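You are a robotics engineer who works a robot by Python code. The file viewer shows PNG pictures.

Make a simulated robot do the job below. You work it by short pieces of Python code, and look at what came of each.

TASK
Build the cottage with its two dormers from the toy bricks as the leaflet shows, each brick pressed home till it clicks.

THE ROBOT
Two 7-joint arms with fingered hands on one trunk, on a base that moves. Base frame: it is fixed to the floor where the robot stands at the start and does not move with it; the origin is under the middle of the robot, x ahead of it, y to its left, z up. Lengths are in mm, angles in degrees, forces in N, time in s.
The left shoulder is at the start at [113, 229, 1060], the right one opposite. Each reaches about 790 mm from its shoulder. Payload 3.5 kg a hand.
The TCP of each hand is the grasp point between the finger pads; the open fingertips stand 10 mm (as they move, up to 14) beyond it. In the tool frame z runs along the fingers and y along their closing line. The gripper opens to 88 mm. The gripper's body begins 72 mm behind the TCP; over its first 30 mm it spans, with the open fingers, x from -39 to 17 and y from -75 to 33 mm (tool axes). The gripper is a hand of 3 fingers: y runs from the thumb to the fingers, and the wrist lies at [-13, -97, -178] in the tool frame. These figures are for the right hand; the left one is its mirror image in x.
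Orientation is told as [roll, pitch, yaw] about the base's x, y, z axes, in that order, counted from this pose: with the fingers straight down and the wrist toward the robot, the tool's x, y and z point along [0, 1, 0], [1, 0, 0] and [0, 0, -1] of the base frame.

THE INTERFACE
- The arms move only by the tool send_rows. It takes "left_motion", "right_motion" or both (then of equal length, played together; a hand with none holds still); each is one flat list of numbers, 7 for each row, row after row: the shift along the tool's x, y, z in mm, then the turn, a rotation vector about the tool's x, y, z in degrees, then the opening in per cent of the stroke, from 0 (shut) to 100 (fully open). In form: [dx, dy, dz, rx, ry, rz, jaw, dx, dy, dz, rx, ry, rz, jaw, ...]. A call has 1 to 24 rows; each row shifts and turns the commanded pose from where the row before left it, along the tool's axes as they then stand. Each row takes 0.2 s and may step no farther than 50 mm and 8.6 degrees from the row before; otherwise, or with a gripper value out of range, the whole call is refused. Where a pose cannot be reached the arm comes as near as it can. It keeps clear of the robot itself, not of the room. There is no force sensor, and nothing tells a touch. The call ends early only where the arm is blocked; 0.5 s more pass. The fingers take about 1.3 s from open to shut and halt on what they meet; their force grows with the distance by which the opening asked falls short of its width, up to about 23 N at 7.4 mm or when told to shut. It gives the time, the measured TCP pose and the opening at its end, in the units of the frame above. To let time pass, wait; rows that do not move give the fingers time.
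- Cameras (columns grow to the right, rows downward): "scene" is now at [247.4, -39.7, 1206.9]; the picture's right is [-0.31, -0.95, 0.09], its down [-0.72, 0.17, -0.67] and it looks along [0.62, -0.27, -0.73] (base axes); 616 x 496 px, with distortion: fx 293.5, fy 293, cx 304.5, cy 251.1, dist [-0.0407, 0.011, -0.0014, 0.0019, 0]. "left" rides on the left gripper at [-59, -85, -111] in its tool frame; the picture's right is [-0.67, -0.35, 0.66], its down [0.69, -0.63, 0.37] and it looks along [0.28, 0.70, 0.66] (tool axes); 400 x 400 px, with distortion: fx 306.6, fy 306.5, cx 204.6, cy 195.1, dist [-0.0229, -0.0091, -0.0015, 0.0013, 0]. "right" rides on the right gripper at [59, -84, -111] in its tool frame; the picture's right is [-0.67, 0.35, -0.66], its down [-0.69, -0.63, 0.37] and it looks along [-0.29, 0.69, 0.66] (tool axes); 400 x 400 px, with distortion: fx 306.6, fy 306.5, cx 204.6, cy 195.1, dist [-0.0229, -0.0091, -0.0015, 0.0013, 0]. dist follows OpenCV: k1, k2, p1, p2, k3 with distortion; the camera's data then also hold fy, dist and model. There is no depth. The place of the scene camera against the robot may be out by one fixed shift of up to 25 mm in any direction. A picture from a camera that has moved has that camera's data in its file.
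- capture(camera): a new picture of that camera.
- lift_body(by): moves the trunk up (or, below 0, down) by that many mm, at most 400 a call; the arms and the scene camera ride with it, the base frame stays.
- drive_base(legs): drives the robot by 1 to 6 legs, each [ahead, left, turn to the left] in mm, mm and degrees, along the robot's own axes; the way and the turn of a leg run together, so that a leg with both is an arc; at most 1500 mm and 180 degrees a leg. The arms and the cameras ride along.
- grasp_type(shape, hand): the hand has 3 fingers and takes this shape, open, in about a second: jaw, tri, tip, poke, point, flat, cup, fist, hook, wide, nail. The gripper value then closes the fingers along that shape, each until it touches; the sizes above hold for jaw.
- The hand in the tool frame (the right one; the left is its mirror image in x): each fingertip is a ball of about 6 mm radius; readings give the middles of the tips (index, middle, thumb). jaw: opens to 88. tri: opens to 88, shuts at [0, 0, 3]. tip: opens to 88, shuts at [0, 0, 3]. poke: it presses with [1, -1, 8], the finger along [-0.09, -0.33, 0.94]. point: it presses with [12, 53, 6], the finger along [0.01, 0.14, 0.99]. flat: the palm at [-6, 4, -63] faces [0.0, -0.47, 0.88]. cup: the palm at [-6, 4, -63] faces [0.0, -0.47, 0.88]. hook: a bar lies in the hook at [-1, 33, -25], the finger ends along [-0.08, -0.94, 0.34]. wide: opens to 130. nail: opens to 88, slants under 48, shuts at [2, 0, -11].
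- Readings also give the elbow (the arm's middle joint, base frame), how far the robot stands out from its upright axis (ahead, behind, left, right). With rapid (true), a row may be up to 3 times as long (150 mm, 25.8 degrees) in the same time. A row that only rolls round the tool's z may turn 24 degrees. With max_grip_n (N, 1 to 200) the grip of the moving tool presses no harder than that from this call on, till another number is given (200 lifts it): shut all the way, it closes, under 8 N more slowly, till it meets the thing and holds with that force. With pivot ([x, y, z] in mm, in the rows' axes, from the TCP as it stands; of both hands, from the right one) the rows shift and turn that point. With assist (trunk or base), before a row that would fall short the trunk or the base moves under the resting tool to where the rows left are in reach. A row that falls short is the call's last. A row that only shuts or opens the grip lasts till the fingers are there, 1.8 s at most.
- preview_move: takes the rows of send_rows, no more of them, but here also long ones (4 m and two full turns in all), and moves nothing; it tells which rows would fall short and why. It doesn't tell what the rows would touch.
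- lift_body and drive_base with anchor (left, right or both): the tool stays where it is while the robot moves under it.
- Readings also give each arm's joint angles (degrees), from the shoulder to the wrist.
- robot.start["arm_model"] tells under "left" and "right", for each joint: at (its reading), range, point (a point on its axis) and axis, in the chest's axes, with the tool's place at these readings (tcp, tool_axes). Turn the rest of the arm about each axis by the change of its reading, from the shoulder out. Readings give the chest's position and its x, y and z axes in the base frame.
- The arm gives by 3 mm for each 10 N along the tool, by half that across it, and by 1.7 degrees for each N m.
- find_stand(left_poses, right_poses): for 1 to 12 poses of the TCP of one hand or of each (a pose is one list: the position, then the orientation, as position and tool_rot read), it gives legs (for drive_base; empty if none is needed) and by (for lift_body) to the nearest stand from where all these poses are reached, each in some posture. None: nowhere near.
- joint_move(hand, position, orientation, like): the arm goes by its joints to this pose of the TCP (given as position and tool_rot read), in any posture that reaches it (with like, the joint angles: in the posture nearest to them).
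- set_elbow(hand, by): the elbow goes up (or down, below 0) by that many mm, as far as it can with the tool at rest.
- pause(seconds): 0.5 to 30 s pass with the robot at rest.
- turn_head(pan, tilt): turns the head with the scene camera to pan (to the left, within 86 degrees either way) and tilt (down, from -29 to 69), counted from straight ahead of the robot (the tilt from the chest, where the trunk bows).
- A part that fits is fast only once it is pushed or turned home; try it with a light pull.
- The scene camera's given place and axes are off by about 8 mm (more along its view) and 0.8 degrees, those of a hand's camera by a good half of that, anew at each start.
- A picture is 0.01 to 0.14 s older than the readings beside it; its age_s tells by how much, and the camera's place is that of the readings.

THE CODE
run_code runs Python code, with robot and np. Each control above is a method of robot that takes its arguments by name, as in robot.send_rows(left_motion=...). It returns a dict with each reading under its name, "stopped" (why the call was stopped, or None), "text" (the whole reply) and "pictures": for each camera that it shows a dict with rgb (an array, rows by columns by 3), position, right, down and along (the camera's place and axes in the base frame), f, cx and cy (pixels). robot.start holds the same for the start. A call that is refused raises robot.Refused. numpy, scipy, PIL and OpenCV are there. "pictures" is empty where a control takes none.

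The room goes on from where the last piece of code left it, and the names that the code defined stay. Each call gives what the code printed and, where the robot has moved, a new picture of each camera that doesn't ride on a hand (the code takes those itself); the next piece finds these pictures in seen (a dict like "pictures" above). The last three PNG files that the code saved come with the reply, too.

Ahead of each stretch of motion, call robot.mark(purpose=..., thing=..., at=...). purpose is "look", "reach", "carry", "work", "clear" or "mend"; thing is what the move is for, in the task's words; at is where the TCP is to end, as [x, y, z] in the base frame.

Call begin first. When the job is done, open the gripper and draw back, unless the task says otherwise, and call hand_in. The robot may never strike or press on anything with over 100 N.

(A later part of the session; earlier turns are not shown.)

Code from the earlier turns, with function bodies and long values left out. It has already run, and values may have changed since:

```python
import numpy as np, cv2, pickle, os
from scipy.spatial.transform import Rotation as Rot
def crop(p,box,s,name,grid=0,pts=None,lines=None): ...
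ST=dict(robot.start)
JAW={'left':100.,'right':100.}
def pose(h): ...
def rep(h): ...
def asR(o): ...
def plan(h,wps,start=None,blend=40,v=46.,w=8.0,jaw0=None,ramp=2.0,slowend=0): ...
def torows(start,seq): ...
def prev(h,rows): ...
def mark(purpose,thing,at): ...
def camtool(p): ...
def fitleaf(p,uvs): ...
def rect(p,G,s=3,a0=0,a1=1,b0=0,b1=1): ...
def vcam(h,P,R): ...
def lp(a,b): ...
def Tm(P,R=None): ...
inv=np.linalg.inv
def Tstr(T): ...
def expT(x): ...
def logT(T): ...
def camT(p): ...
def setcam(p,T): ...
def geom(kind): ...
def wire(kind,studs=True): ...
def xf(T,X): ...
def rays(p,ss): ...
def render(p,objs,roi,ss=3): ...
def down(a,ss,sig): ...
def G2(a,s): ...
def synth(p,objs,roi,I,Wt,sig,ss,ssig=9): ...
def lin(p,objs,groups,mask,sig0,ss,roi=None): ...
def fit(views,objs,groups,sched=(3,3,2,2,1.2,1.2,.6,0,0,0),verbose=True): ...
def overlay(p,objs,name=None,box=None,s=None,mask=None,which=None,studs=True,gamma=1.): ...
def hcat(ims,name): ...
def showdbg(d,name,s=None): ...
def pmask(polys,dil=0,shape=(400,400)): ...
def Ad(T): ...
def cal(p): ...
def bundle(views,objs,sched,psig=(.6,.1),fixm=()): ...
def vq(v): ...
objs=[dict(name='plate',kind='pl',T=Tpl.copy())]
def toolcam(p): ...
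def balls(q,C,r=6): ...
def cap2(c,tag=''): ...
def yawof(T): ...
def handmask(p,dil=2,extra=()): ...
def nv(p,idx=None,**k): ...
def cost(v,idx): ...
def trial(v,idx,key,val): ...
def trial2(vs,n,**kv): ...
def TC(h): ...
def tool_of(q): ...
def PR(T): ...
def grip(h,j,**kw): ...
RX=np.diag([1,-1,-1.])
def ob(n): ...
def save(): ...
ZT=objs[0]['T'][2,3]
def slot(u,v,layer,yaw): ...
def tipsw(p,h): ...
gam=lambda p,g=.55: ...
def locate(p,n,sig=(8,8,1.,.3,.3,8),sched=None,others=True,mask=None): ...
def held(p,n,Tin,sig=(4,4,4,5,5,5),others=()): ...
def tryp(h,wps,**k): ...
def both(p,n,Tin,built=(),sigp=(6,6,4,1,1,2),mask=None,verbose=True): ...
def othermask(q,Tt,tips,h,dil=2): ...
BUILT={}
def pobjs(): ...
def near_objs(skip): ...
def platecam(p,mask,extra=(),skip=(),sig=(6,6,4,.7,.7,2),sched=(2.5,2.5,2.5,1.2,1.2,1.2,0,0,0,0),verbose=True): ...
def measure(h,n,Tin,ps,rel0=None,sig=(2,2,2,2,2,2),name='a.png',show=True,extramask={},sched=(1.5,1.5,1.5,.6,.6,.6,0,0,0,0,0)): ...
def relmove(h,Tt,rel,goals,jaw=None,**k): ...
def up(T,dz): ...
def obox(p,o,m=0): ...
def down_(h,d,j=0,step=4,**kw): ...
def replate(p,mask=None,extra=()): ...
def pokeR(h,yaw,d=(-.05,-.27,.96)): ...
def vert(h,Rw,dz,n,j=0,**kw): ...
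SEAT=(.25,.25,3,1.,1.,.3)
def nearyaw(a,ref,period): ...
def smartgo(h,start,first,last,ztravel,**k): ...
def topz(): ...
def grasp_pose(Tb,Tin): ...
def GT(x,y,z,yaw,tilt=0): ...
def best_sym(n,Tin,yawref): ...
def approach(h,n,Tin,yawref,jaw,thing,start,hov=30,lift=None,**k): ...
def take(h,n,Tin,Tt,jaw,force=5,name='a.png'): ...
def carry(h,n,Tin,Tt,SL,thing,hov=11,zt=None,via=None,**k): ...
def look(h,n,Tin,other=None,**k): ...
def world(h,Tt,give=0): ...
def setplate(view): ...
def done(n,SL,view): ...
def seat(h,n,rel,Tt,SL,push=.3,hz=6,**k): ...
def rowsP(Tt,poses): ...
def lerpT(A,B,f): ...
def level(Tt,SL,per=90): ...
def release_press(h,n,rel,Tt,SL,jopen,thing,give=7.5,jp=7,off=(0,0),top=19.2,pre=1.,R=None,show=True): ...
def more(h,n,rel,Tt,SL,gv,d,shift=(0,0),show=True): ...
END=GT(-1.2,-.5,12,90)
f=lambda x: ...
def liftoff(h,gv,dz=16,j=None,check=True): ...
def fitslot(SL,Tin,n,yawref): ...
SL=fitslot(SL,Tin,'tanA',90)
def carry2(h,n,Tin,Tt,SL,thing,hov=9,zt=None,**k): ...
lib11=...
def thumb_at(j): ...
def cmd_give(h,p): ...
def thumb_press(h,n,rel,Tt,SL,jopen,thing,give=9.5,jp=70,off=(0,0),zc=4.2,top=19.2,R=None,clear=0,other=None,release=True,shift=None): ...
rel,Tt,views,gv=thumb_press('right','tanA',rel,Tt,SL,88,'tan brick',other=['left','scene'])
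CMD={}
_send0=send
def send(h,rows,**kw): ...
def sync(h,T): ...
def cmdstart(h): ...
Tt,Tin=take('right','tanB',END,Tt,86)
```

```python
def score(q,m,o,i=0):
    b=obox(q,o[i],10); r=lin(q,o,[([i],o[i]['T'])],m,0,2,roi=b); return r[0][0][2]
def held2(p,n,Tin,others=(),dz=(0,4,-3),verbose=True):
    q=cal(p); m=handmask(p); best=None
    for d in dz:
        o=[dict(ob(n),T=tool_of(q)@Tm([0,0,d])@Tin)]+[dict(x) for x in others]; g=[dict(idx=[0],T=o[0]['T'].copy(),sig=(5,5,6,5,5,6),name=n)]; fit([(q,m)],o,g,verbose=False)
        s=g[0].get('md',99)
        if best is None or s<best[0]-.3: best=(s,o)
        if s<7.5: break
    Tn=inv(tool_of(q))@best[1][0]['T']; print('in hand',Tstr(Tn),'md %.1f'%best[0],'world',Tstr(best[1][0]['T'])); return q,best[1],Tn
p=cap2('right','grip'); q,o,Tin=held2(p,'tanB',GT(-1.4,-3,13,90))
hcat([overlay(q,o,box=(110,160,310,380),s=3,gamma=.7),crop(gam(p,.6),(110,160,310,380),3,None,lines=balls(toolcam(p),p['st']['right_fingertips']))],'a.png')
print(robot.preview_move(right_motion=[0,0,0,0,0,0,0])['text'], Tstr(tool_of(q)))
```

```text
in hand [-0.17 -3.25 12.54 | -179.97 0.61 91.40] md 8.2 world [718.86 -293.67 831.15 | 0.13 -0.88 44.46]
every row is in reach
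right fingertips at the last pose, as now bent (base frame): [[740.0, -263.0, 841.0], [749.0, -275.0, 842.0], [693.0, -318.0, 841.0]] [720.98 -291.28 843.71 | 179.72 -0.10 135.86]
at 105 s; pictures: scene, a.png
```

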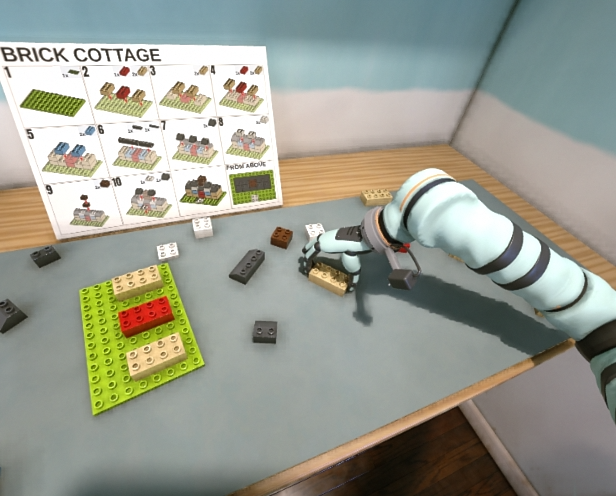

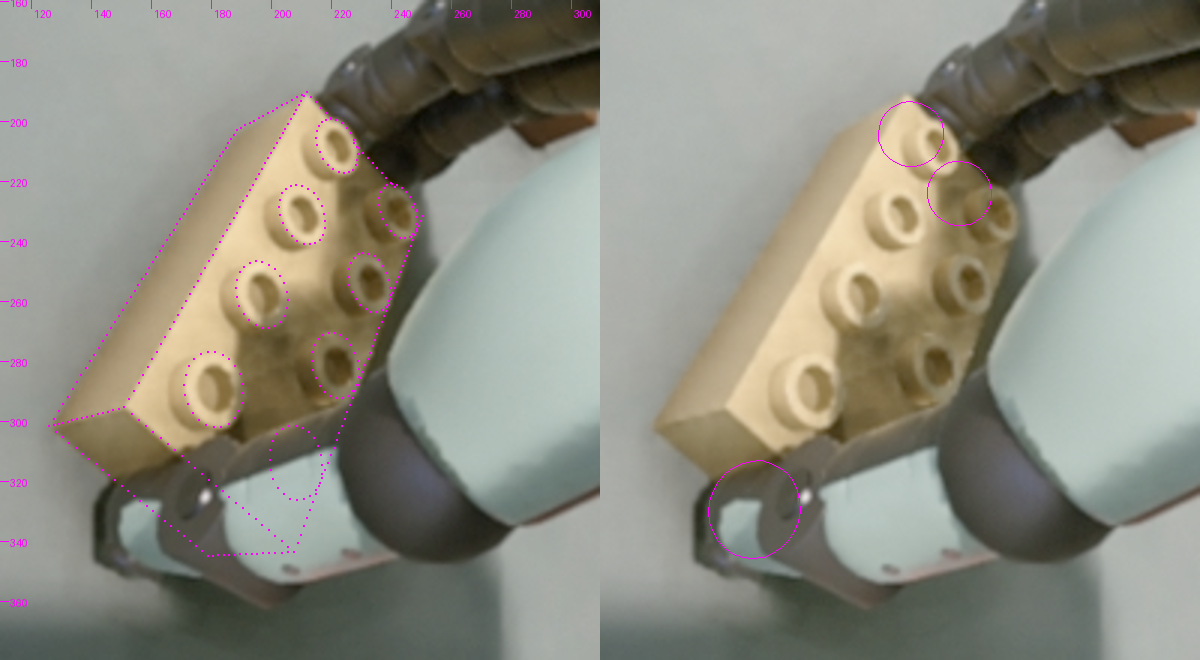

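```python
def lift(h,n,Tin,SL,thing,d=36):
    mark('carry',thing,(objs[0]['T']@SL@inv(Tin))[:3,3]); R=pose(h)[1]
    send(h,[list(R.T@np.array([0,0,x*d/36]))+[0,0,0,JAW[h]] for x in (4,9,13,10)]); rep(h)
    p=cap2(h,'lift'); q,o,Tn=held2(p,n,Tm([0,-1,15-Tin[2,3]])@Tin if ob(n)['kind']!='wp' else Tin); overlay(q,o,'b.png',s=2.5,gamma=.7); sync(h,tool_of(q)); return tool_of(q),Tn
SL=fitslot(slot(-32,-16,0,90),Tin,'tanB',90)
Tt,Tin=lift('right','tanB',Tin,SL,'tan brick')
assert abs(Tin[2,3]-14.5)<4 and abs(Rot.from_matrix(Tin[:3,:3]@RX).as_rotvec(degrees=True)[:2]).max()<60 and Tin[2,2]<-.99
carry2('right','tanB',Tin,Tt,SL,'tan brick',hov=19.2+6)
rel,Tt,views=look('right','tanB',Tin,sig=(3,3,3,3,3,4),other=['left','scene'])
```

```text
right t 106.4 P [720.1, -290.1, 880.1] rot [0.0, -0.3, 45.9] w 54.0 tips [[5.3, 19.8, 2.8], [-9.9, 29.5, 3.1], [0.5, -41.4, 3.0]] q [57.4, 66.3, -24.1, 120.0, 102.5, -88.7, 37.5] stopped None
in hand [-5.20 -1.94 39.16 | -175.48 -2.44 89.70] md 16.8 world [721.28 -295.81 840.44 | 4.70 2.23 46.10]
Traceback (most recent call last):
  File "code86", line 8, in <module>
    assert abs(Tin[2,3]-14.5)<4 and abs(Rot.from_matrix(Tin[:3,:3]@RX).as_rotvec(degrees=True)[:2]).max()<60 and Tin[2,2]<-.99
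           ^^^^^^^^^^^^^^^^^^^^^^^^^^^^^^^^^^^^^^^^^^^^^^^^^^^^^^^^^^^^^^^^^^^^^^^^^^^^^^^^^^^^^^^^^^^^^^^^^^^^^^^^^^^^^^^^^^^
AssertionError
at 107 s; pictures: scene, b.png
```

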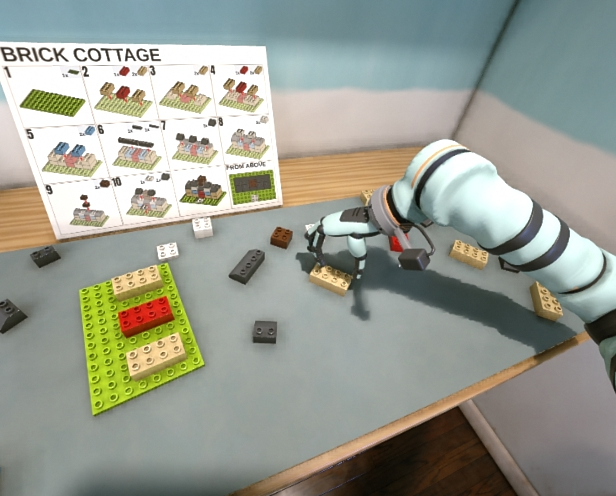

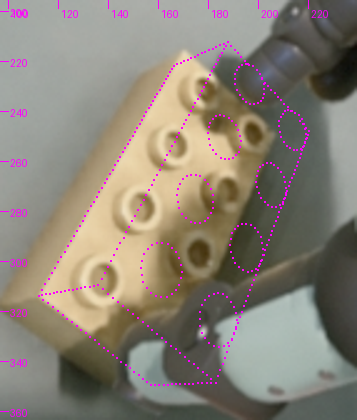

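```python
mark('mend','tan brick',ob('tanB')['T'][:3,3]+[0,0,11])
send('right',[[0,0,0,0,0,0,90]]); rep('right')
p=cap2('right','again'); ob('tanB')['T']=Tm([720,-294,ZT],yawof(ob('tanB')['T'])); q,o=locate(p,'tanB'); ob('tanB')['T']=o[0]['T']; Tt=tool_of(q); sync('right',Tt); overlay(q,o,'c.png',which=[0],s=2.5,gamma=.7)
def take(h,n,Tin,Tt,jaw,force=12,name='a.png'):
    Tb=ob(n)['T']; Tb=Tm(Tb[:3,3],yawof(Tb)); P,R=PR(Tb@inv(Tin)); sync(h,Tt)
    s,seq=plan(h,[(P,R,jaw)],start=PR(Tt),v=14,ramp=1.2); r=send(h,torows(s,seq)+[[0,0,0,0,0,0,0]],max_grip_n=force); rep(h)
    p=cap2(h,'grip '+n); q,o,Tn=held2(p,n,Tm([0,-2,1.5])@Tin,dz=(0,3,-2)); t=np.array(ST[h+'_fingertips']); print('tips apart %.1f'%(t[:2,1].mean()-t[2,1]))
    hcat([overlay(q,o,box=(100,160,310,380),s=2.5,gamma=.7),crop(gam(p,.6),(100,160,310,380),2.5,None)],name); return tool_of(q),Tn
END=GT(-1.2,-.5,11,90); best_sym('tanB',END,45)
Tt,Tin=take('right','tanB',END,Tt,86)
```

```text
right t 108.0 P [719.9, -290.3, 880.5] rot [0.1, -0.3, 45.9] w 80.1 tips [[5.0, 46.0, 3.9], [-9.0, 44.5, 3.3], [-0.1, -45.1, 2.4]] q [57.4, 66.4, -24.0, 120.0, 102.7, -88.7, 37.5] stopped None
tanB [717.24 -295.36 831.94 | 0.20 -0.35 46.81] moved [-2.88  1.1   0.09  0.2  -0.35  0.56] sd [0.21 0.16 0.29 0.23 0.21 0.15] last 0.01 md 7.2 n 8124
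right t 109.7 P [718.6, -294.9, 842.0] rot [-0.1, 0.3, 46.8] w 66.4 tips [[4.7, 40.6, 3.7], [-8.1, 36.1, 2.8], [0.2, -39.6, 3.1]] q [51.6, 63.8, -23.8, 119.8, 97.5, -86.4, 33.3] stopped None
in hand [-0.83 -1.30 9.21 | -179.80 1.04 89.29] md 7.9 world [717.32 -295.61 832.17 | 0.15 -0.78 47.52]
tips apart 78.0
at 110 s; pictures: scene, c.png, a.png
```

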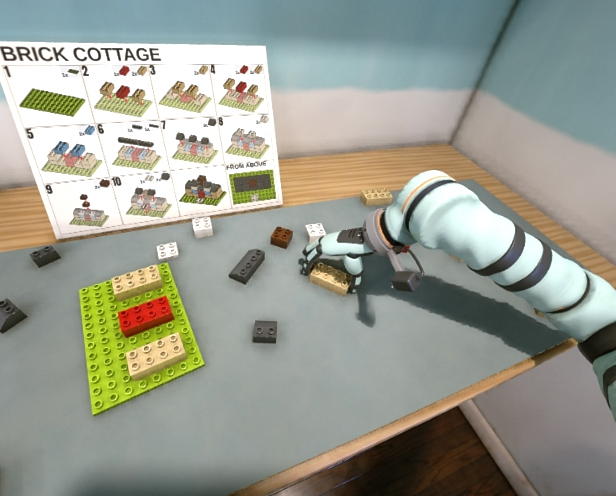

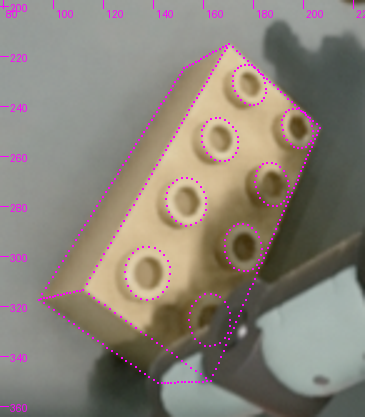

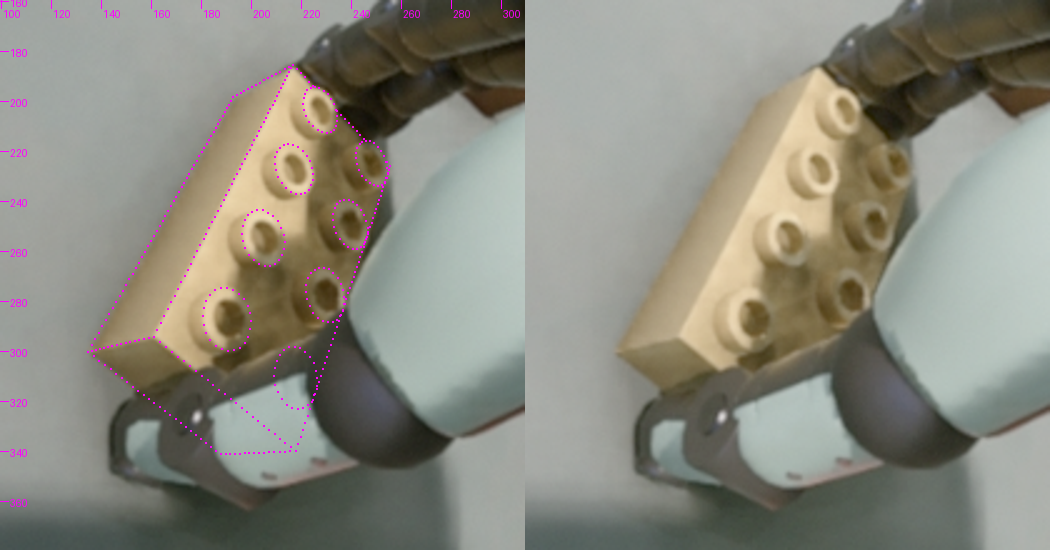

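```python
send('right',[[0,0,-2,0,0,0,84],[0,0,-2.5,0,0,0,84]]); rep('right')
p=cap2('right','pre'); q,o,Tn=held2(p,'tanB',GT(-1,-1,13.5,90)); im1=crop(gam(p,.6),(100,160,310,380),2.5,None)
assert 12.5<Tn[2,3]<15
grip('right',0,max_grip_n=9)
p=cap2('right','grip'); q,o,Tin=held2(p,'tanB',Tn); hcat([im1,overlay(q,o,box=(100,160,310,380),s=2.5,gamma=.6)],'a.png')
```

```text
right t 110.4 P [718.7, -293.7, 848.0] rot [-0.1, 0.3, 46.7] w 75.0 tips [[5.1, 43.3, 4.2], [-9.3, 43.0, 3.5], [-0.2, -44.3, 2.8]] q [52.5, 64.2, -23.9, 119.9, 98.3, -86.8, 33.9] stopped None
in hand [-1.33 -1.11 15.01 | -179.75 1.23 89.53] md 8.9 world [717.66 -295.35 832.63 | 0.22 -0.96 47.27]
Traceback (most recent call last):
  File "code88", line 4, in <module>
    assert 12.5<Tn[2,3]<15
           ^^^^^^^^^^^^^^^
AssertionError
at 110 s; pictures: scene
```

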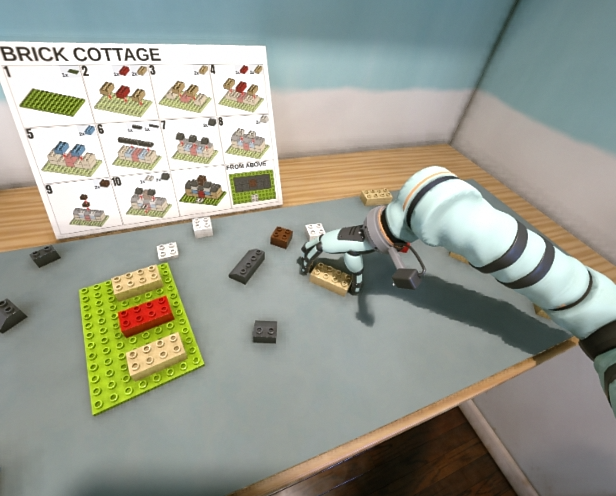

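```python
send('right',[[0,0,.7,0,0,0,0],[0,0,0,0,0,0,0]],max_grip_n=9); rep('right')
p=cap2('right','grip'); q,o,Tin=held2(p,'tanB',Tn); hcat([im1,overlay(q,o,box=(100,160,310,380),s=2.5,gamma=.6)],'a.png')
```

```text
right t 111.9 P [718.5, -292.5, 846.7] rot [-0.1, 0.2, 46.8] w 56.7 tips [[5.2, 33.2, 4.4], [-9.3, 32.6, 3.1], [0.2, -38.3, 2.0]] q [52.4, 64.1, -23.9, 119.7, 98.2, -86.7, 33.7] stopped None
in hand [-1.06 -3.04 14.69 | -179.86 0.96 92.21] md 8.2 world [716.66 -296.13 832.32 | 0.03 -0.82 44.62]
at 112 s; pictures: scene, a.png
```

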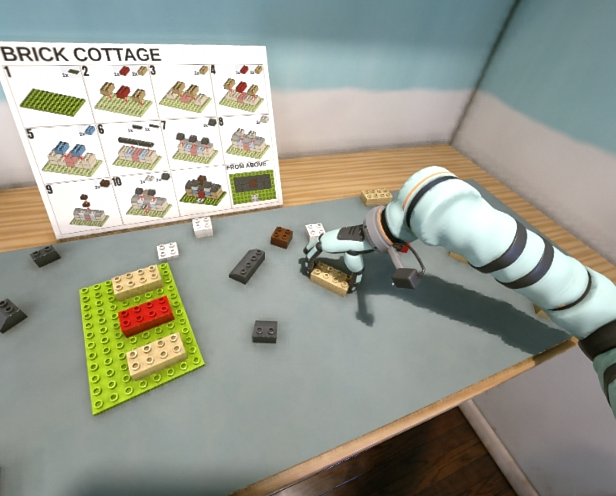

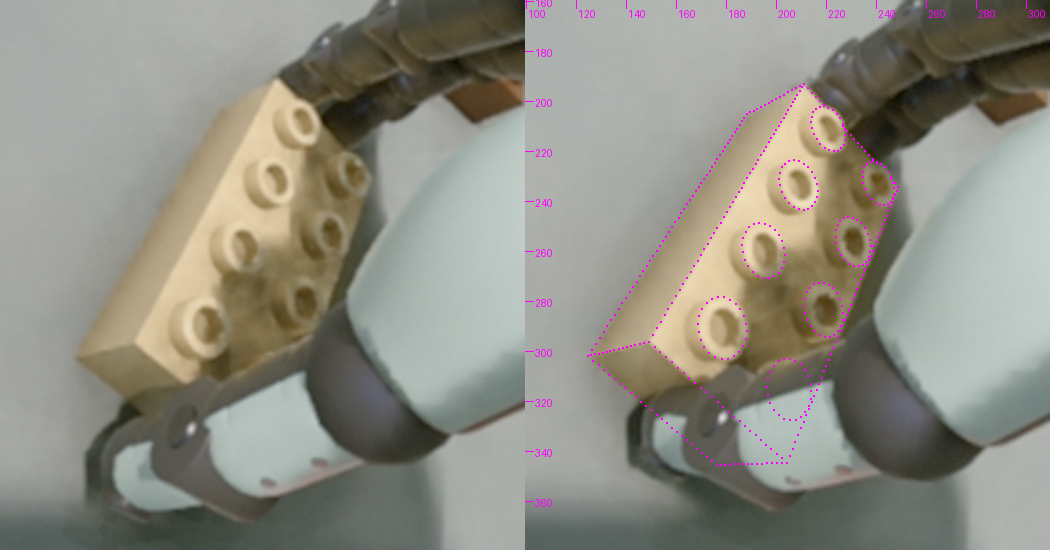

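```python
send('right',[[0,0,0,0,0,0,0]],max_grip_n=18); rep('right')
p=cap2('right','grip'); q,o,Tin=held2(p,'tanB',Tin); overlay(q,o,'a.png',box=(100,160,310,380),s=3,gamma=.6)
print(robot.preview_move(right_motion=[0,0,0,0,0,0,0])['text'],xf(tool_of(q),ST['right_fingertips']))
```

```text
right t 112.5 P [718.3, -292.8, 846.2] rot [-0.1, 0.2, 46.7] w 55.6 tips [[5.2, 30.5, 2.8], [-9.4, 33.4, 4.1], [0.2, -38.8, 2.4]] q [52.4, 64.1, -23.8, 119.7, 98.2, -86.6, 33.7] stopped None
in hand [-1.68 -3.82 14.07 | -179.90 0.97 89.80] md 8.1 world [716.41 -297.42 832.50 | 0.04 -0.83 46.99]
every row is in reach
right fingertips at the last pose, as now bent (base frame): [[736.0, -267.0, 844.0], [749.0, -275.0, 843.0], [692.0, -322.0, 845.0]] [[ 734.9  -267.67  843.68]
 [ 747.53 -275.56  842.39]
 [ 691.1  -321.61  844.26]]
at 113 s; pictures: scene, a.png
```

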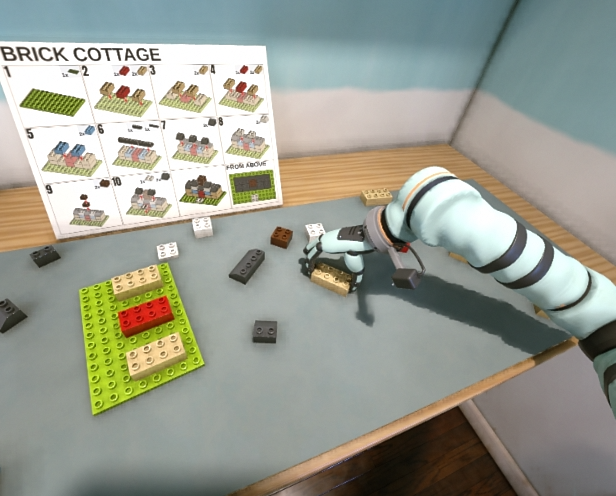

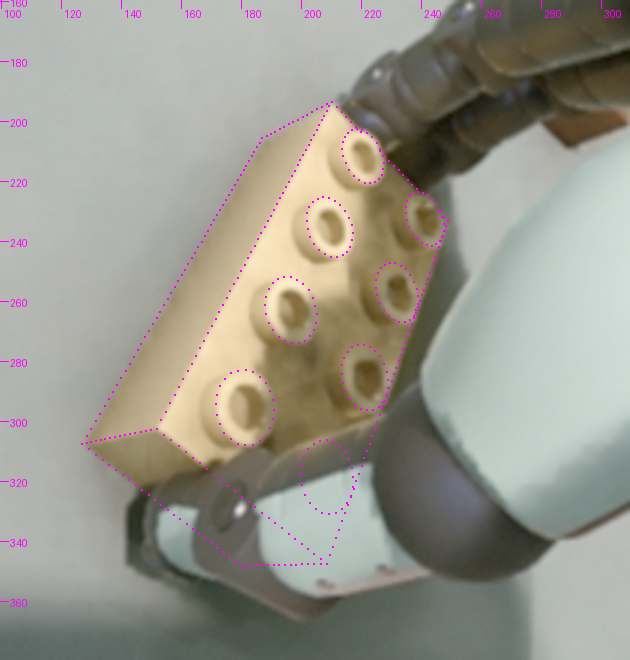

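```python
send('right',[[0,0,-2.5,0,0,0,0],[0,0,-3.5,0,0,0,0]]); rep('right')
p=cap2('right','lift'); q,o,Tin=held2(p,'tanB',Tin); overlay(q,o,'a.png',box=(100,160,310,380),s=3,gamma=.6)
```

```text
right t 113.3 P [718.2, -292.8, 852.4] rot [-0.1, 0.4, 46.7] w 52.5 tips [[5.0, 29.2, 2.6], [-9.3, 32.0, 2.7], [0.3, -35.1, 3.2]] q [53.4, 64.5, -24.0, 119.8, 99.1, -87.2, 34.5] stopped None
in hand [0.01 -5.09 12.51 | -179.59 -0.01 88.59] md 11.3 world [714.84 -297.21 840.95 | 0.24 0.41 48.16]
at 113 s; pictures: scene, a.png
```

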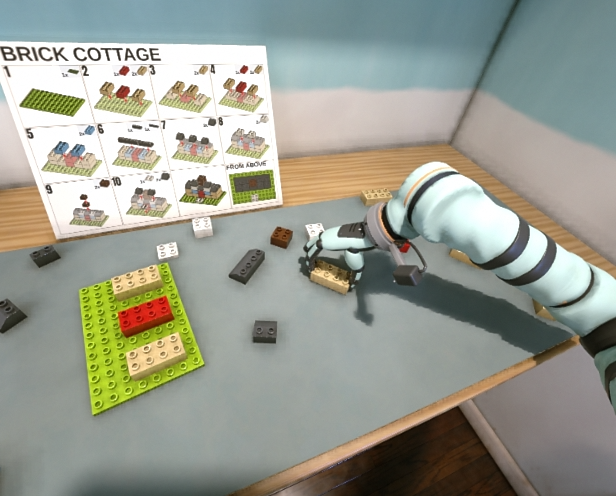

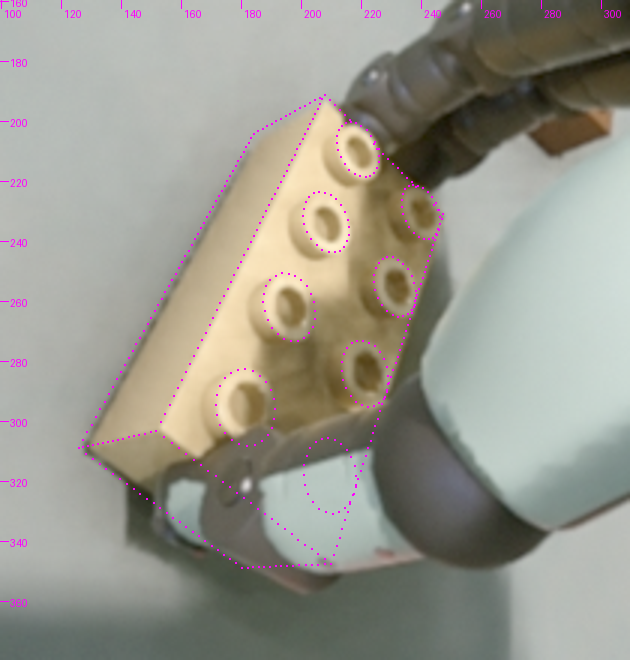

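```python
Tin=Tm([.3,1,1.6])@Tin; Tt=tool_of(q); sync('right',Tt); SL=fitslot(slot(-32,-16,0,90),Tin,'tanB',90)
mark('carry','tan brick',(objs[0]['T']@SL@inv(Tin))[:3,3])
Tg=objs[0]['T']@SL@inv(Tin); P,R=PR(Tg); P0,R0_=PR(Tt); zt=P[2]+19.2+24
smartgo('right',(P0,R0_),[(P0+[0,0,48],None,None)],[(np.array([P[0],P[1],zt]),R,None),(P+[0,0,19.2+6],R,None)],zt,blend=30,ramp=3,slowend=0)
rel,Tt,views=look('right','tanB',Tin,sig=(3,3,3,3,3,4),other=['left','scene'])
```

```text
12 rows; err [-1.32 -0.37  1.84]
right t 116.8 P [674.6, -19.2, 879.4] rot [-0.6, -0.2, 101.3] w 50.3 tips [[6.1, 29.1, 3.5], [-9.3, 32.0, 2.7], [-0.4, -35.9, 2.1]] q [82.9, 23.5, -43.1, 93.7, 113.5, -98.3, 6.0] stopped None
plate in right [ 0.   -3.13  1.54  0.15 -0.    0.71] sd [0.04 0.05 0.06] last 0.02 md 8.1
plate in left [ 1.19 -0.03  2.02  0.07  0.    0.6 ] sd [0.07 0.19 0.13] last 0.02 md 11.0
plate in scene [-0.   -0.71  0.61 -0.1   0.05  0.63] sd [0.29 0.21 0.54] last 0.01 md 12.2
tanB [-31.57 -12.49 30.91 | 0.04 -0.60 89.22] moved [ 0.54 -1.33 -0.31  0.2  -0.57 -0.26] sd [0.17 0.11 0.14 0.31 0.27 0.19] last 0.02 md 26.9 n 1551
in hand [-1.00 -3.52 14.43 | -179.38 0.56 88.85]
tool [-32.60 -8.94 45.33 | 179.95 0.57 178.07]
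at 117 s; pictures: scene, a.png
```

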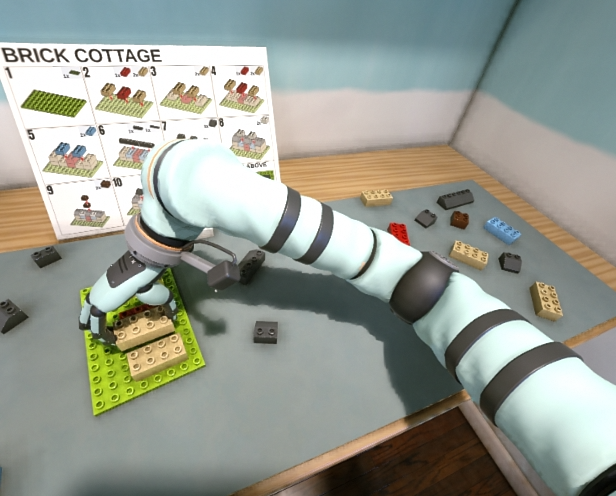

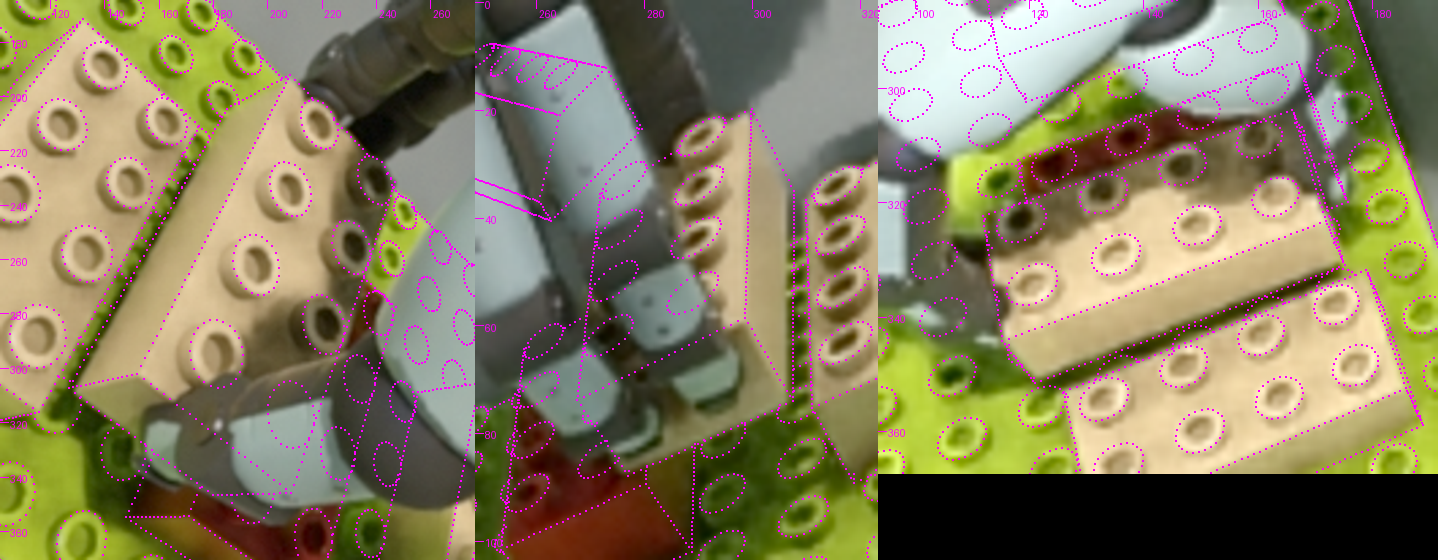

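```python
setplate(views[0]); Tin=inv(Tt)@rel
relmove('right',Tt,rel,[up(SL,22),up(SL,16)],v=2.5,w=1,blend=.3,ramp=1)
rel,Tt,views=look('right','tanB',Tin,other=['left'])
```

```text
plate [705.01 -3.42 833.36 | 0.15 0.00 13.15]
right t 118.3 P [675.7, -21.5, 870.0] rot [-0.6, 0.5, 102.0] w 50.4 tips [[5.2, 29.2, 2.8], [-9.3, 32.0, 2.7], [-0.4, -35.9, 2.1]] q [82.1, 23.7, -43.5, 93.6, 113.6, -98.5, 4.7] stopped None
plate in right [ 0.2   0.07 -0.17  0.06  0.11 -0.06] sd [0.03 0.05 0.06] last 0.03 md 8.1
plate in left [ 1.29  2.95  1.96  0.03 -0.03 -0.08] sd [0.07 0.18 0.12] last 0.01 md 10.7
tanB [-31.20 -16.61 23.65 | -4.89 -0.31 89.95] moved [-0.04 -1.42  0.39 -4.92 -0.26 -0.12] sd [0.2  0.15 0.16 0.4  0.32 0.19] last 0.02 md 7.2 n 457
in hand [-2.40 -3.54 14.02 | 175.70 0.83 88.99]
tool [-33.67 -12.89 37.61 | -179.49 0.59 178.93]
at 118 s; pictures: scene, a.png
```

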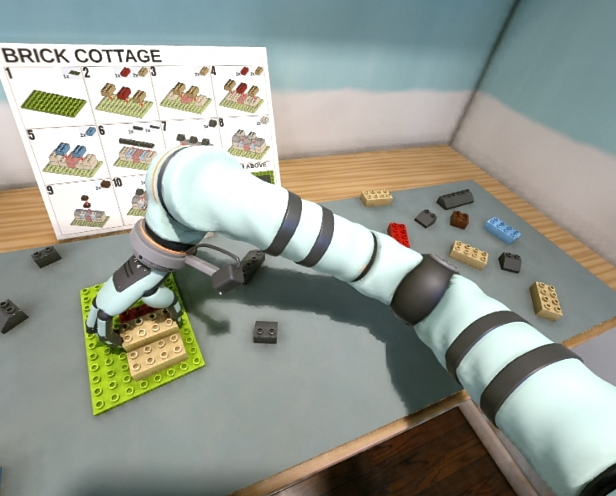

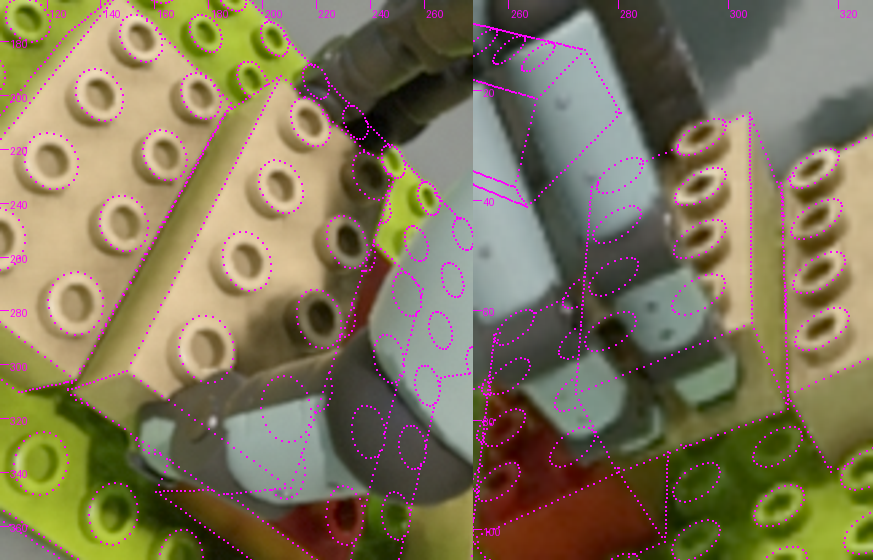

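```python
def nudge(h,Tt,ds,jaw=None):
    send(h,[list(Tt[:3,:3].T@np.array(d[:3],float))+list(Tt[:3,:3].T@np.array(list(d[3:])+[0]*(6-len(d)),float))+[JAW[h] if jaw is None else jaw] for d in ds]); rep(h)
Tin2=inv(Tt)@rel
nudge('right',Tt,[(-.7,.3,.4),(-.5,.2,0),(0,0,-2),(0,0,-2)])
rel,Tt,views=look('right','tanB',lerpT(Tin,Tin2,.5),other=['left'],sig=(2,2,3,4,2,2))
```

```text
right t 119.2 P [674.2, -23.0, 870.1] rot [-0.6, 0.5, 102.0] w 50.4 tips [[4.7, 28.9, 2.6], [-9.3, 32.0, 2.7], [-0.4, -35.9, 2.1]] q [81.8, 23.6, -43.6, 93.8, 113.2, -98.3, 4.6] stopped None
plate in right [-1.   -1.2   1.26  0.05 -0.01  0.01] sd [0.03 0.05 0.05] last 0.03 md 8.2
plate in left [ 1.28  3.03  2.    0.04 -0.02 -0.1 ] sd [0.07 0.18 0.12] last 0.02 md 11.1
tanB [-30.89 -16.40 22.06 | -10.58 -0.32 89.45] moved [-0.17 -2.15  0.74 -8.09 -0.05 -0.53] sd [0.2  0.15 0.15 0.43 0.32 0.16] last 0.04 md 9.0 n 417
in hand [-3.74 -3.67 13.40 | 170.08 0.82 89.49]
tool [-34.72 -12.54 35.39 | -179.51 0.66 178.94]
at 119 s; pictures: scene, a.png
```

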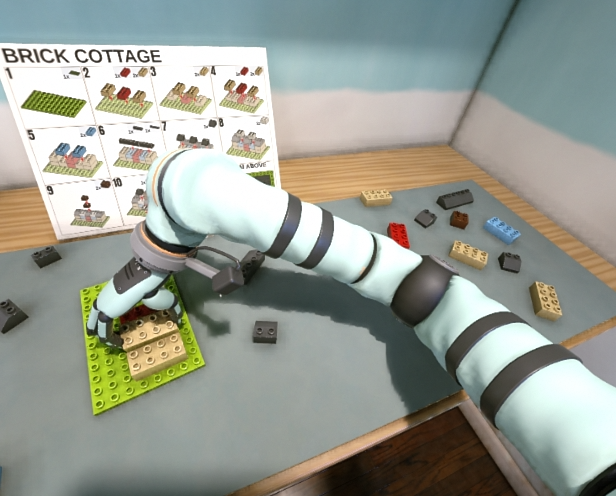

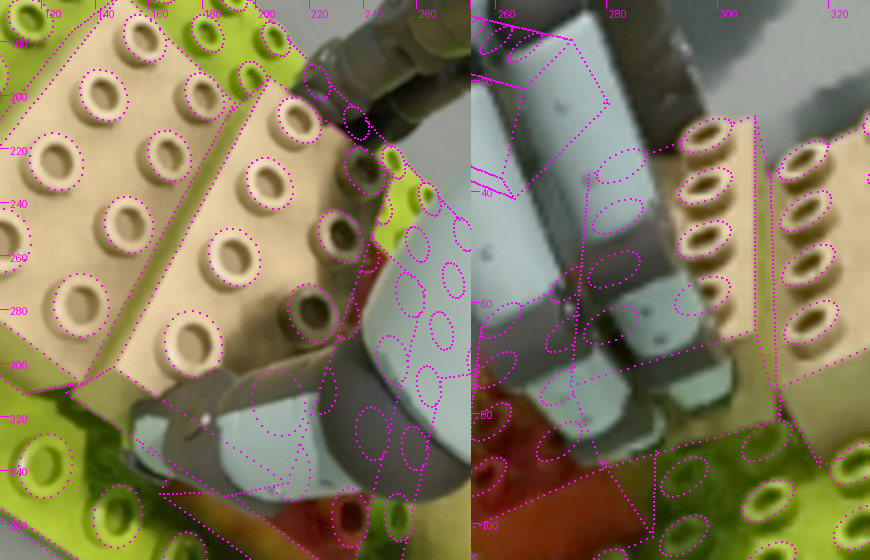

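```python
def offs(SL,d,rv=(0,0,0)):
    T=SL.copy(); T[:3,:3]=Rot.from_rotvec(rv,degrees=True).as_matrix()@SL[:3,:3]; T[:3,3]+=d; return T
Tin=inv(Tt)@rel
relmove('right',Tt,rel,[offs(SL,(.2,0,19.6),(0,-4,0)),offs(SL,(-1.2,0,19.6),(0,-3,0))],v=1.5,w=2.5,blend=.2,ramp=1)
rel,Tt,views=look('right','tanB',Tin,other=['left'],sig=(2,2,3,4,2,2))
print('bottom edges',xf(rel,[(31.85,15.85,0),(31.85,-15.85,0),(-31.85,15.85,0),(-31.85,-15.85,0)]))
```

```text
right t 120.5 P [674.5, -22.3, 870.4] rot [6.9, 0.8, 102.7] w 50.4 tips [[4.7, 28.9, 2.6], [-9.3, 32.0, 2.7], [-0.4, -35.9, 2.1]] q [84.5, 22.6, -44.8, 87.0, 121.7, -101.3, 5.0] stopped None
plate in right [-0.81  0.69  1.35 -0.01 -0.05 -0.27] sd [0.03 0.05 0.06] last 0.03 md 8.7
plate in left [-0.02  2.74  2.07  0.06  0.01 -0.41] sd [0.07 0.19 0.12] last 0.01 md 11.0
tanB [-32.54 -15.88 22.87 | 2.30 0.21 90.12] moved [-0.03  0.86 -0.28  5.27  0.09 -0.24] sd [0.17 0.12 0.13 0.32 0.26 0.16] last 0.02 md 6.8 n 549
in hand [-2.97 -3.71 13.82 | 175.35 0.77 89.76]
tool [-33.82 -11.93 36.88 | -178.99 -6.94 179.85]
bottom edges [[-48.45  15.94  23.39]
 [-16.77  16.    22.12]
 [-48.32 -47.76  23.63]
 [-16.64 -47.7   22.36]]
at 120 s; pictures: scene, a.png
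```

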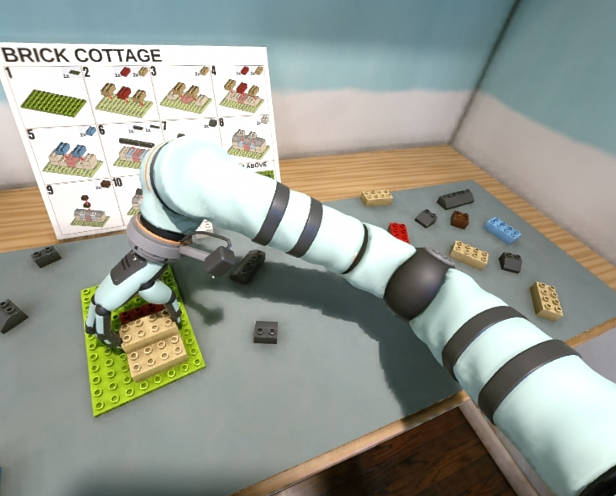

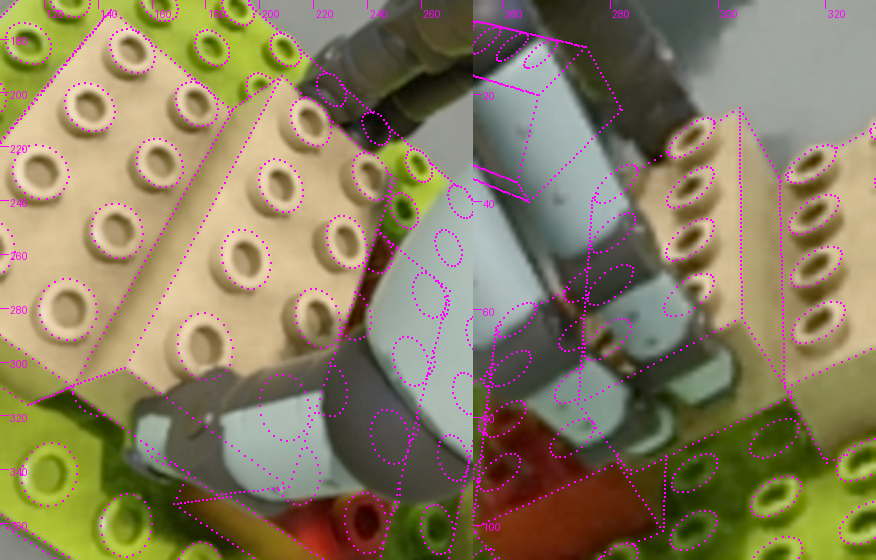

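```python
setplate(views[0]); Tin=inv(Tt)@rel
relmove('right',Tt,rel,[offs(SL,(-.1,0,12),(0,-1.5,0)),offs(SL,(0,0,1.2),(0,-2,0))],v=3,w=2,blend=2,ramp=1)
rel,Tt,views=look('right','tanB',Tin,other=['left'],rel0=up(SL,3),sig=(1,1,5,3,2,1))
```

```text
plate [704.07 -2.93 833.20 | -0.01 -0.05 12.88]
right t 122.3 P [673.0, -21.5, 855.1] rot [2.6, 0.6, 102.7] w 50.4 tips [[5.6, 29.5, 4.0], [-9.9, 30.8, 4.6], [-0.4, -34.1, 3.2]] q [81.1, 22.3, -43.9, 90.8, 115.2, -99.7, 3.7] stopped None
plate in right [-1.1   1.32  1.28  0.01 -0.04  0.03] sd [0.03 0.04 0.05] last 0.03 md 8.6
plate in left [ 0.26  3.33  2.08  0.05 -0.01 -0.18] sd [0.07 0.18 0.12] last 0.01 md 10.9
tanB [-32.28 -16.03 9.90 | 0.32 0.81 90.06] moved [-0.03  0.28  0.51  0.32  0.81  0.06] sd [0.24 0.21 0.2  0.48 0.35 0.2 ] last 0.02 md 9.2 n 153
in hand [-2.00 -3.20 12.13 | 177.67 0.05 89.79]
tool [-33.71 -12.64 22.07 | -179.13 -2.64 179.82]
at 123 s; pictures: scene, a.png
```

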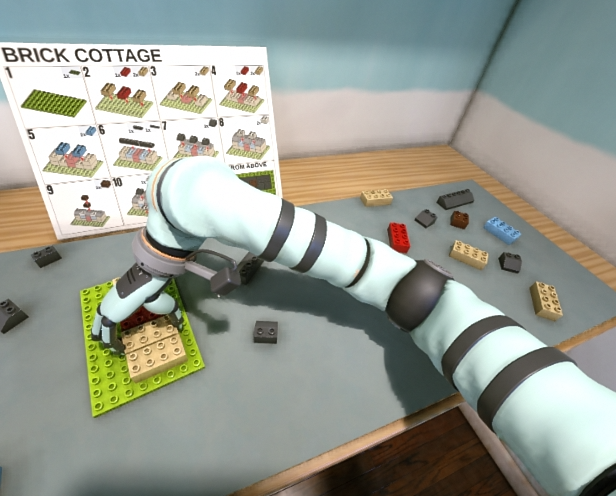

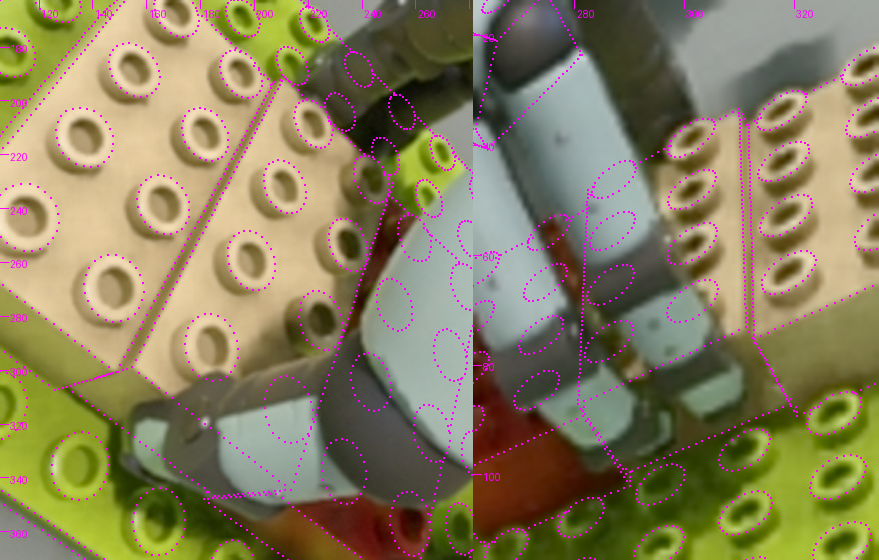

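```python
setplate(views[0]); sync('right',objs[0]['T']@Tt)
rel,Tt,views,gv=thumb_press('right','tanB',rel,Tt,SL,88,'tan brick',give=9)
```

```text
plate [702.71 -1.89 833.13 | 0.01 -0.03 12.91]
right t 126.8 P [663.7, 11.7, 865.0] rot [-0.3, 0.7, 102.7] w 59.4 tips [[5.7, 37.2, 3.0], [-9.1, 36.7, 3.4], [-0.8, -34.8, 2.1]] q [83.9, 18.4, -45.5, 89.6, 110.7, -97.0, 4.8] stopped None
plate in right [-0.9  -1.27  0.1   0.02  0.04 -0.27] sd [0.03 0.05 0.06] last 0.02 md 6.8
plate in left [ 1.43  3.25  0.5   0.01  0.05 -0.48] sd [0.07 0.21 0.14] last 0.01 md 11.8
tanB [-32.01 -16.06 6.46 | 0.05 -0.06 90.04] moved [-0.06  0.01 -0.74  0.05 -0.06  0.04] sd [0.09 0.11 0.11 0.26 0.18 0.12] last 0.01 md 11.2 n 583
in hand [-1.53 -38.19 25.09 | -179.71 0.83 90.15]
tool [-33.78 22.45 31.03 | -179.23 0.24 -179.81]
height above home 0.06, give 7.8 thumb [ 3.63  0.85 23.  ]
at 127 s; pictures: scene, a.png
```

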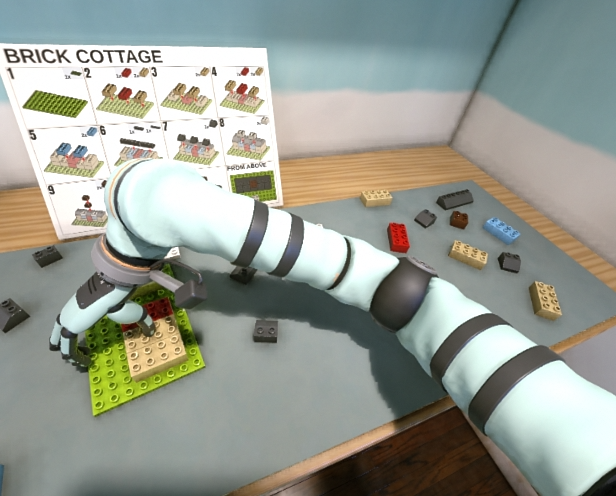

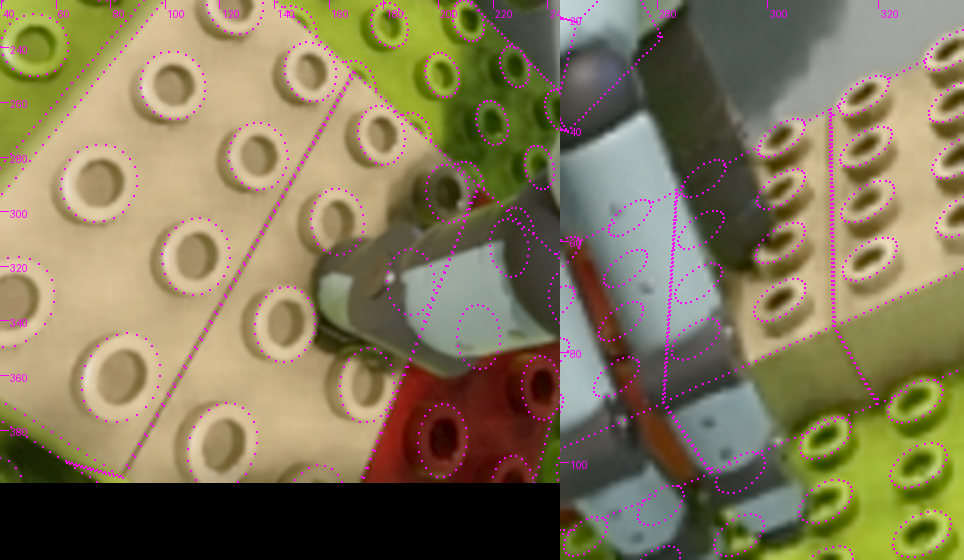

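```python
done('tanB',SL,views[0])
END=GT(-1.4,-1,14.3,90)
Tt=approach('right','tanD',END,42,90,'tan brick',cmdstart('right'),lift=48,hov=26)
```

```text
plate [702.12 -3.33 831.96 | 0.02 0.04 12.64]
aim minus tracked [0.84 0.05 1.12]
grasp [ 711.89 -578.25  846.15] [-0.   -0.   41.96]
17 rows; err [-3.89 -1.85 -5.65]
right t 131.1 P [708.0, -580.1, 866.5] rot [0.2, -0.2, 42.0] w 78.7 tips [[5.5, 46.1, 2.9], [-9.7, 45.3, 3.1], [-0.3, -47.1, 1.8]] q [20.3, 77.2, 15.3, 89.8, 127.5, -94.0, -10.4] stopped None
tanD [713.27 -581.67 831.84 | 0.03 -0.19 42.30] moved [-0.27 -2.07 -0.01  0.03 -0.19  0.34] sd [0.21 0.17 0.25 0.22 0.19 0.15] last 0.02 md 7.0 n 8547
in tool [-5.02 4.29 33.64 | 179.83 -0.00 89.76]
at 131 s; pictures: scene, a.png
```

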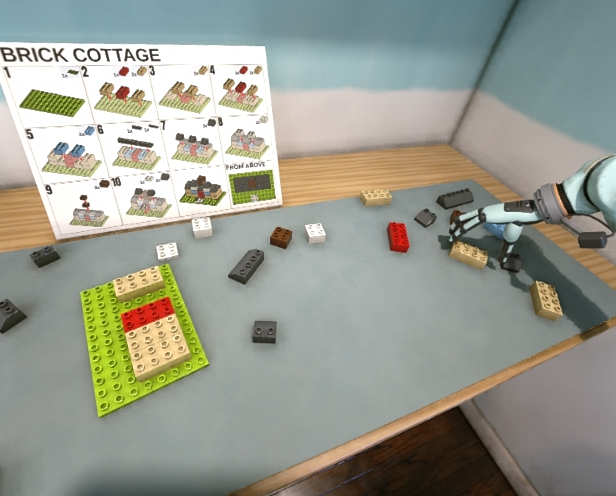

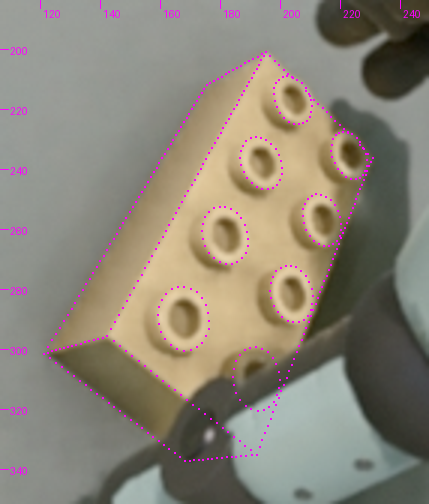

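```python
def scene_plate(extra_mask=None):
    p=cap2('scene'); q=platecam(p,extra_mask,sig=(10,10,1.5,.4,.4,5),sched=(3,1.5,0)); T=camT(cal(p))@inv(camT(q)); print('plate (scene)',Tstr(T)); return p,q,T
def useplate(T):
    objs[0]['T']=Tm([T[0,3],T[1,3],ZT],yawof(T))
    for k,Tk in BUILT.items(): ob(k)['T']=objs[0]['T']@Tk
p,q,T=scene_plate(); useplate(T); overlay(q,pobjs(),'c.png',s=3)
def descend(h,n,Tin,Tt,jaw,tol=1.2):
    Tb=ob(n)['T']; Tb=Tm(Tb[:3,3],yawof(Tb)); P,R=PR(Tb@inv(Tin)); sync(h,Tt)
    s,seq=plan(h,[(P+R@[0,0,-9],R,jaw),(P,R,jaw)],start=PR(Tt),v=12,ramp=1.2,blend=8); send(h,torows(s,seq)); rep(h)
    p=cap2(h,'at '+n); q,o,Tn=held2(p,n,Tin); ob(n)['T']=o[0]['T']; return tool_of(q),Tn
def close(h,n,Tin,Tn,force,name='a.png',j=0):
    d=Tn[:3,3]-Tin[:3,3]; rows=[[*d,0,0,0,JAW[h]]] if abs(d[2])>1 or np.abs(d[:2]).max()>2.5 else []
    send(h,rows+[[0,0,0,0,0,0,j]],max_grip_n=force); rep(h)
    p=cap2(h,'grip '+n); q,o,Tn=held2(p,n,Tm([0,-2,1])@Tin,dz=(0,3,-2)); t=np.array(ST[h+'_fingertips']); print('tips apart %.1f'%(t[:2,1].mean()-t[2,1]))
    overlay(q,o,name,box=(100,160,310,380),s=2.5,gamma=.7); return tool_of(q),Tn
Tt,Tn=descend('right','tanD',END,Tt,85)
assert np.abs(Tn[:3,3]-END[:3,3]).max()<4
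Tt,Tin=close('right','tanD',END,Tn,16)
```

```text
plate in scene [-0.8  -1.89  0.11 -0.05  0.05  1.75] sd [0.19 0.07 0.26] last 0.03 md 11.4
plate (scene) [701.79 -5.36 831.96 | -0.05 0.05 14.40]
right t 132.1 P [715.3, -578.7, 849.4] rot [0.3, -0.3, 42.0] w 75.3 tips [[5.6, 43.0, 2.6], [-9.2, 42.8, 3.1], [-0.4, -44.2, 3.4]] q [22.1, 75.1, 12.7, 88.4, 125.1, -92.9, -12.0] stopped None
in hand [-0.82 -1.77 16.28 | 179.64 0.33 89.55] md 7.3 world [713.05 -581.76 832.52 | -0.09 -0.53 42.46]
right t 133.5 P [714.9, -577.8, 849.4] rot [0.1, -0.3, 42.0] w 54.6 tips [[5.9, 30.5, 3.4], [-9.2, 31.4, 3.0], [0.0, -38.1, 1.1]] q [21.8, 74.9, 12.9, 88.7, 124.9, -92.6, -12.1] stopped None
in hand [-1.90 -3.79 15.60 | 179.86 0.13 90.19] md 6.4 world [712.66 -581.47 832.56 | 0.17 -0.47 41.86]
tips apart 69.0
at 133 s; pictures: scene, c.png, a.png
```

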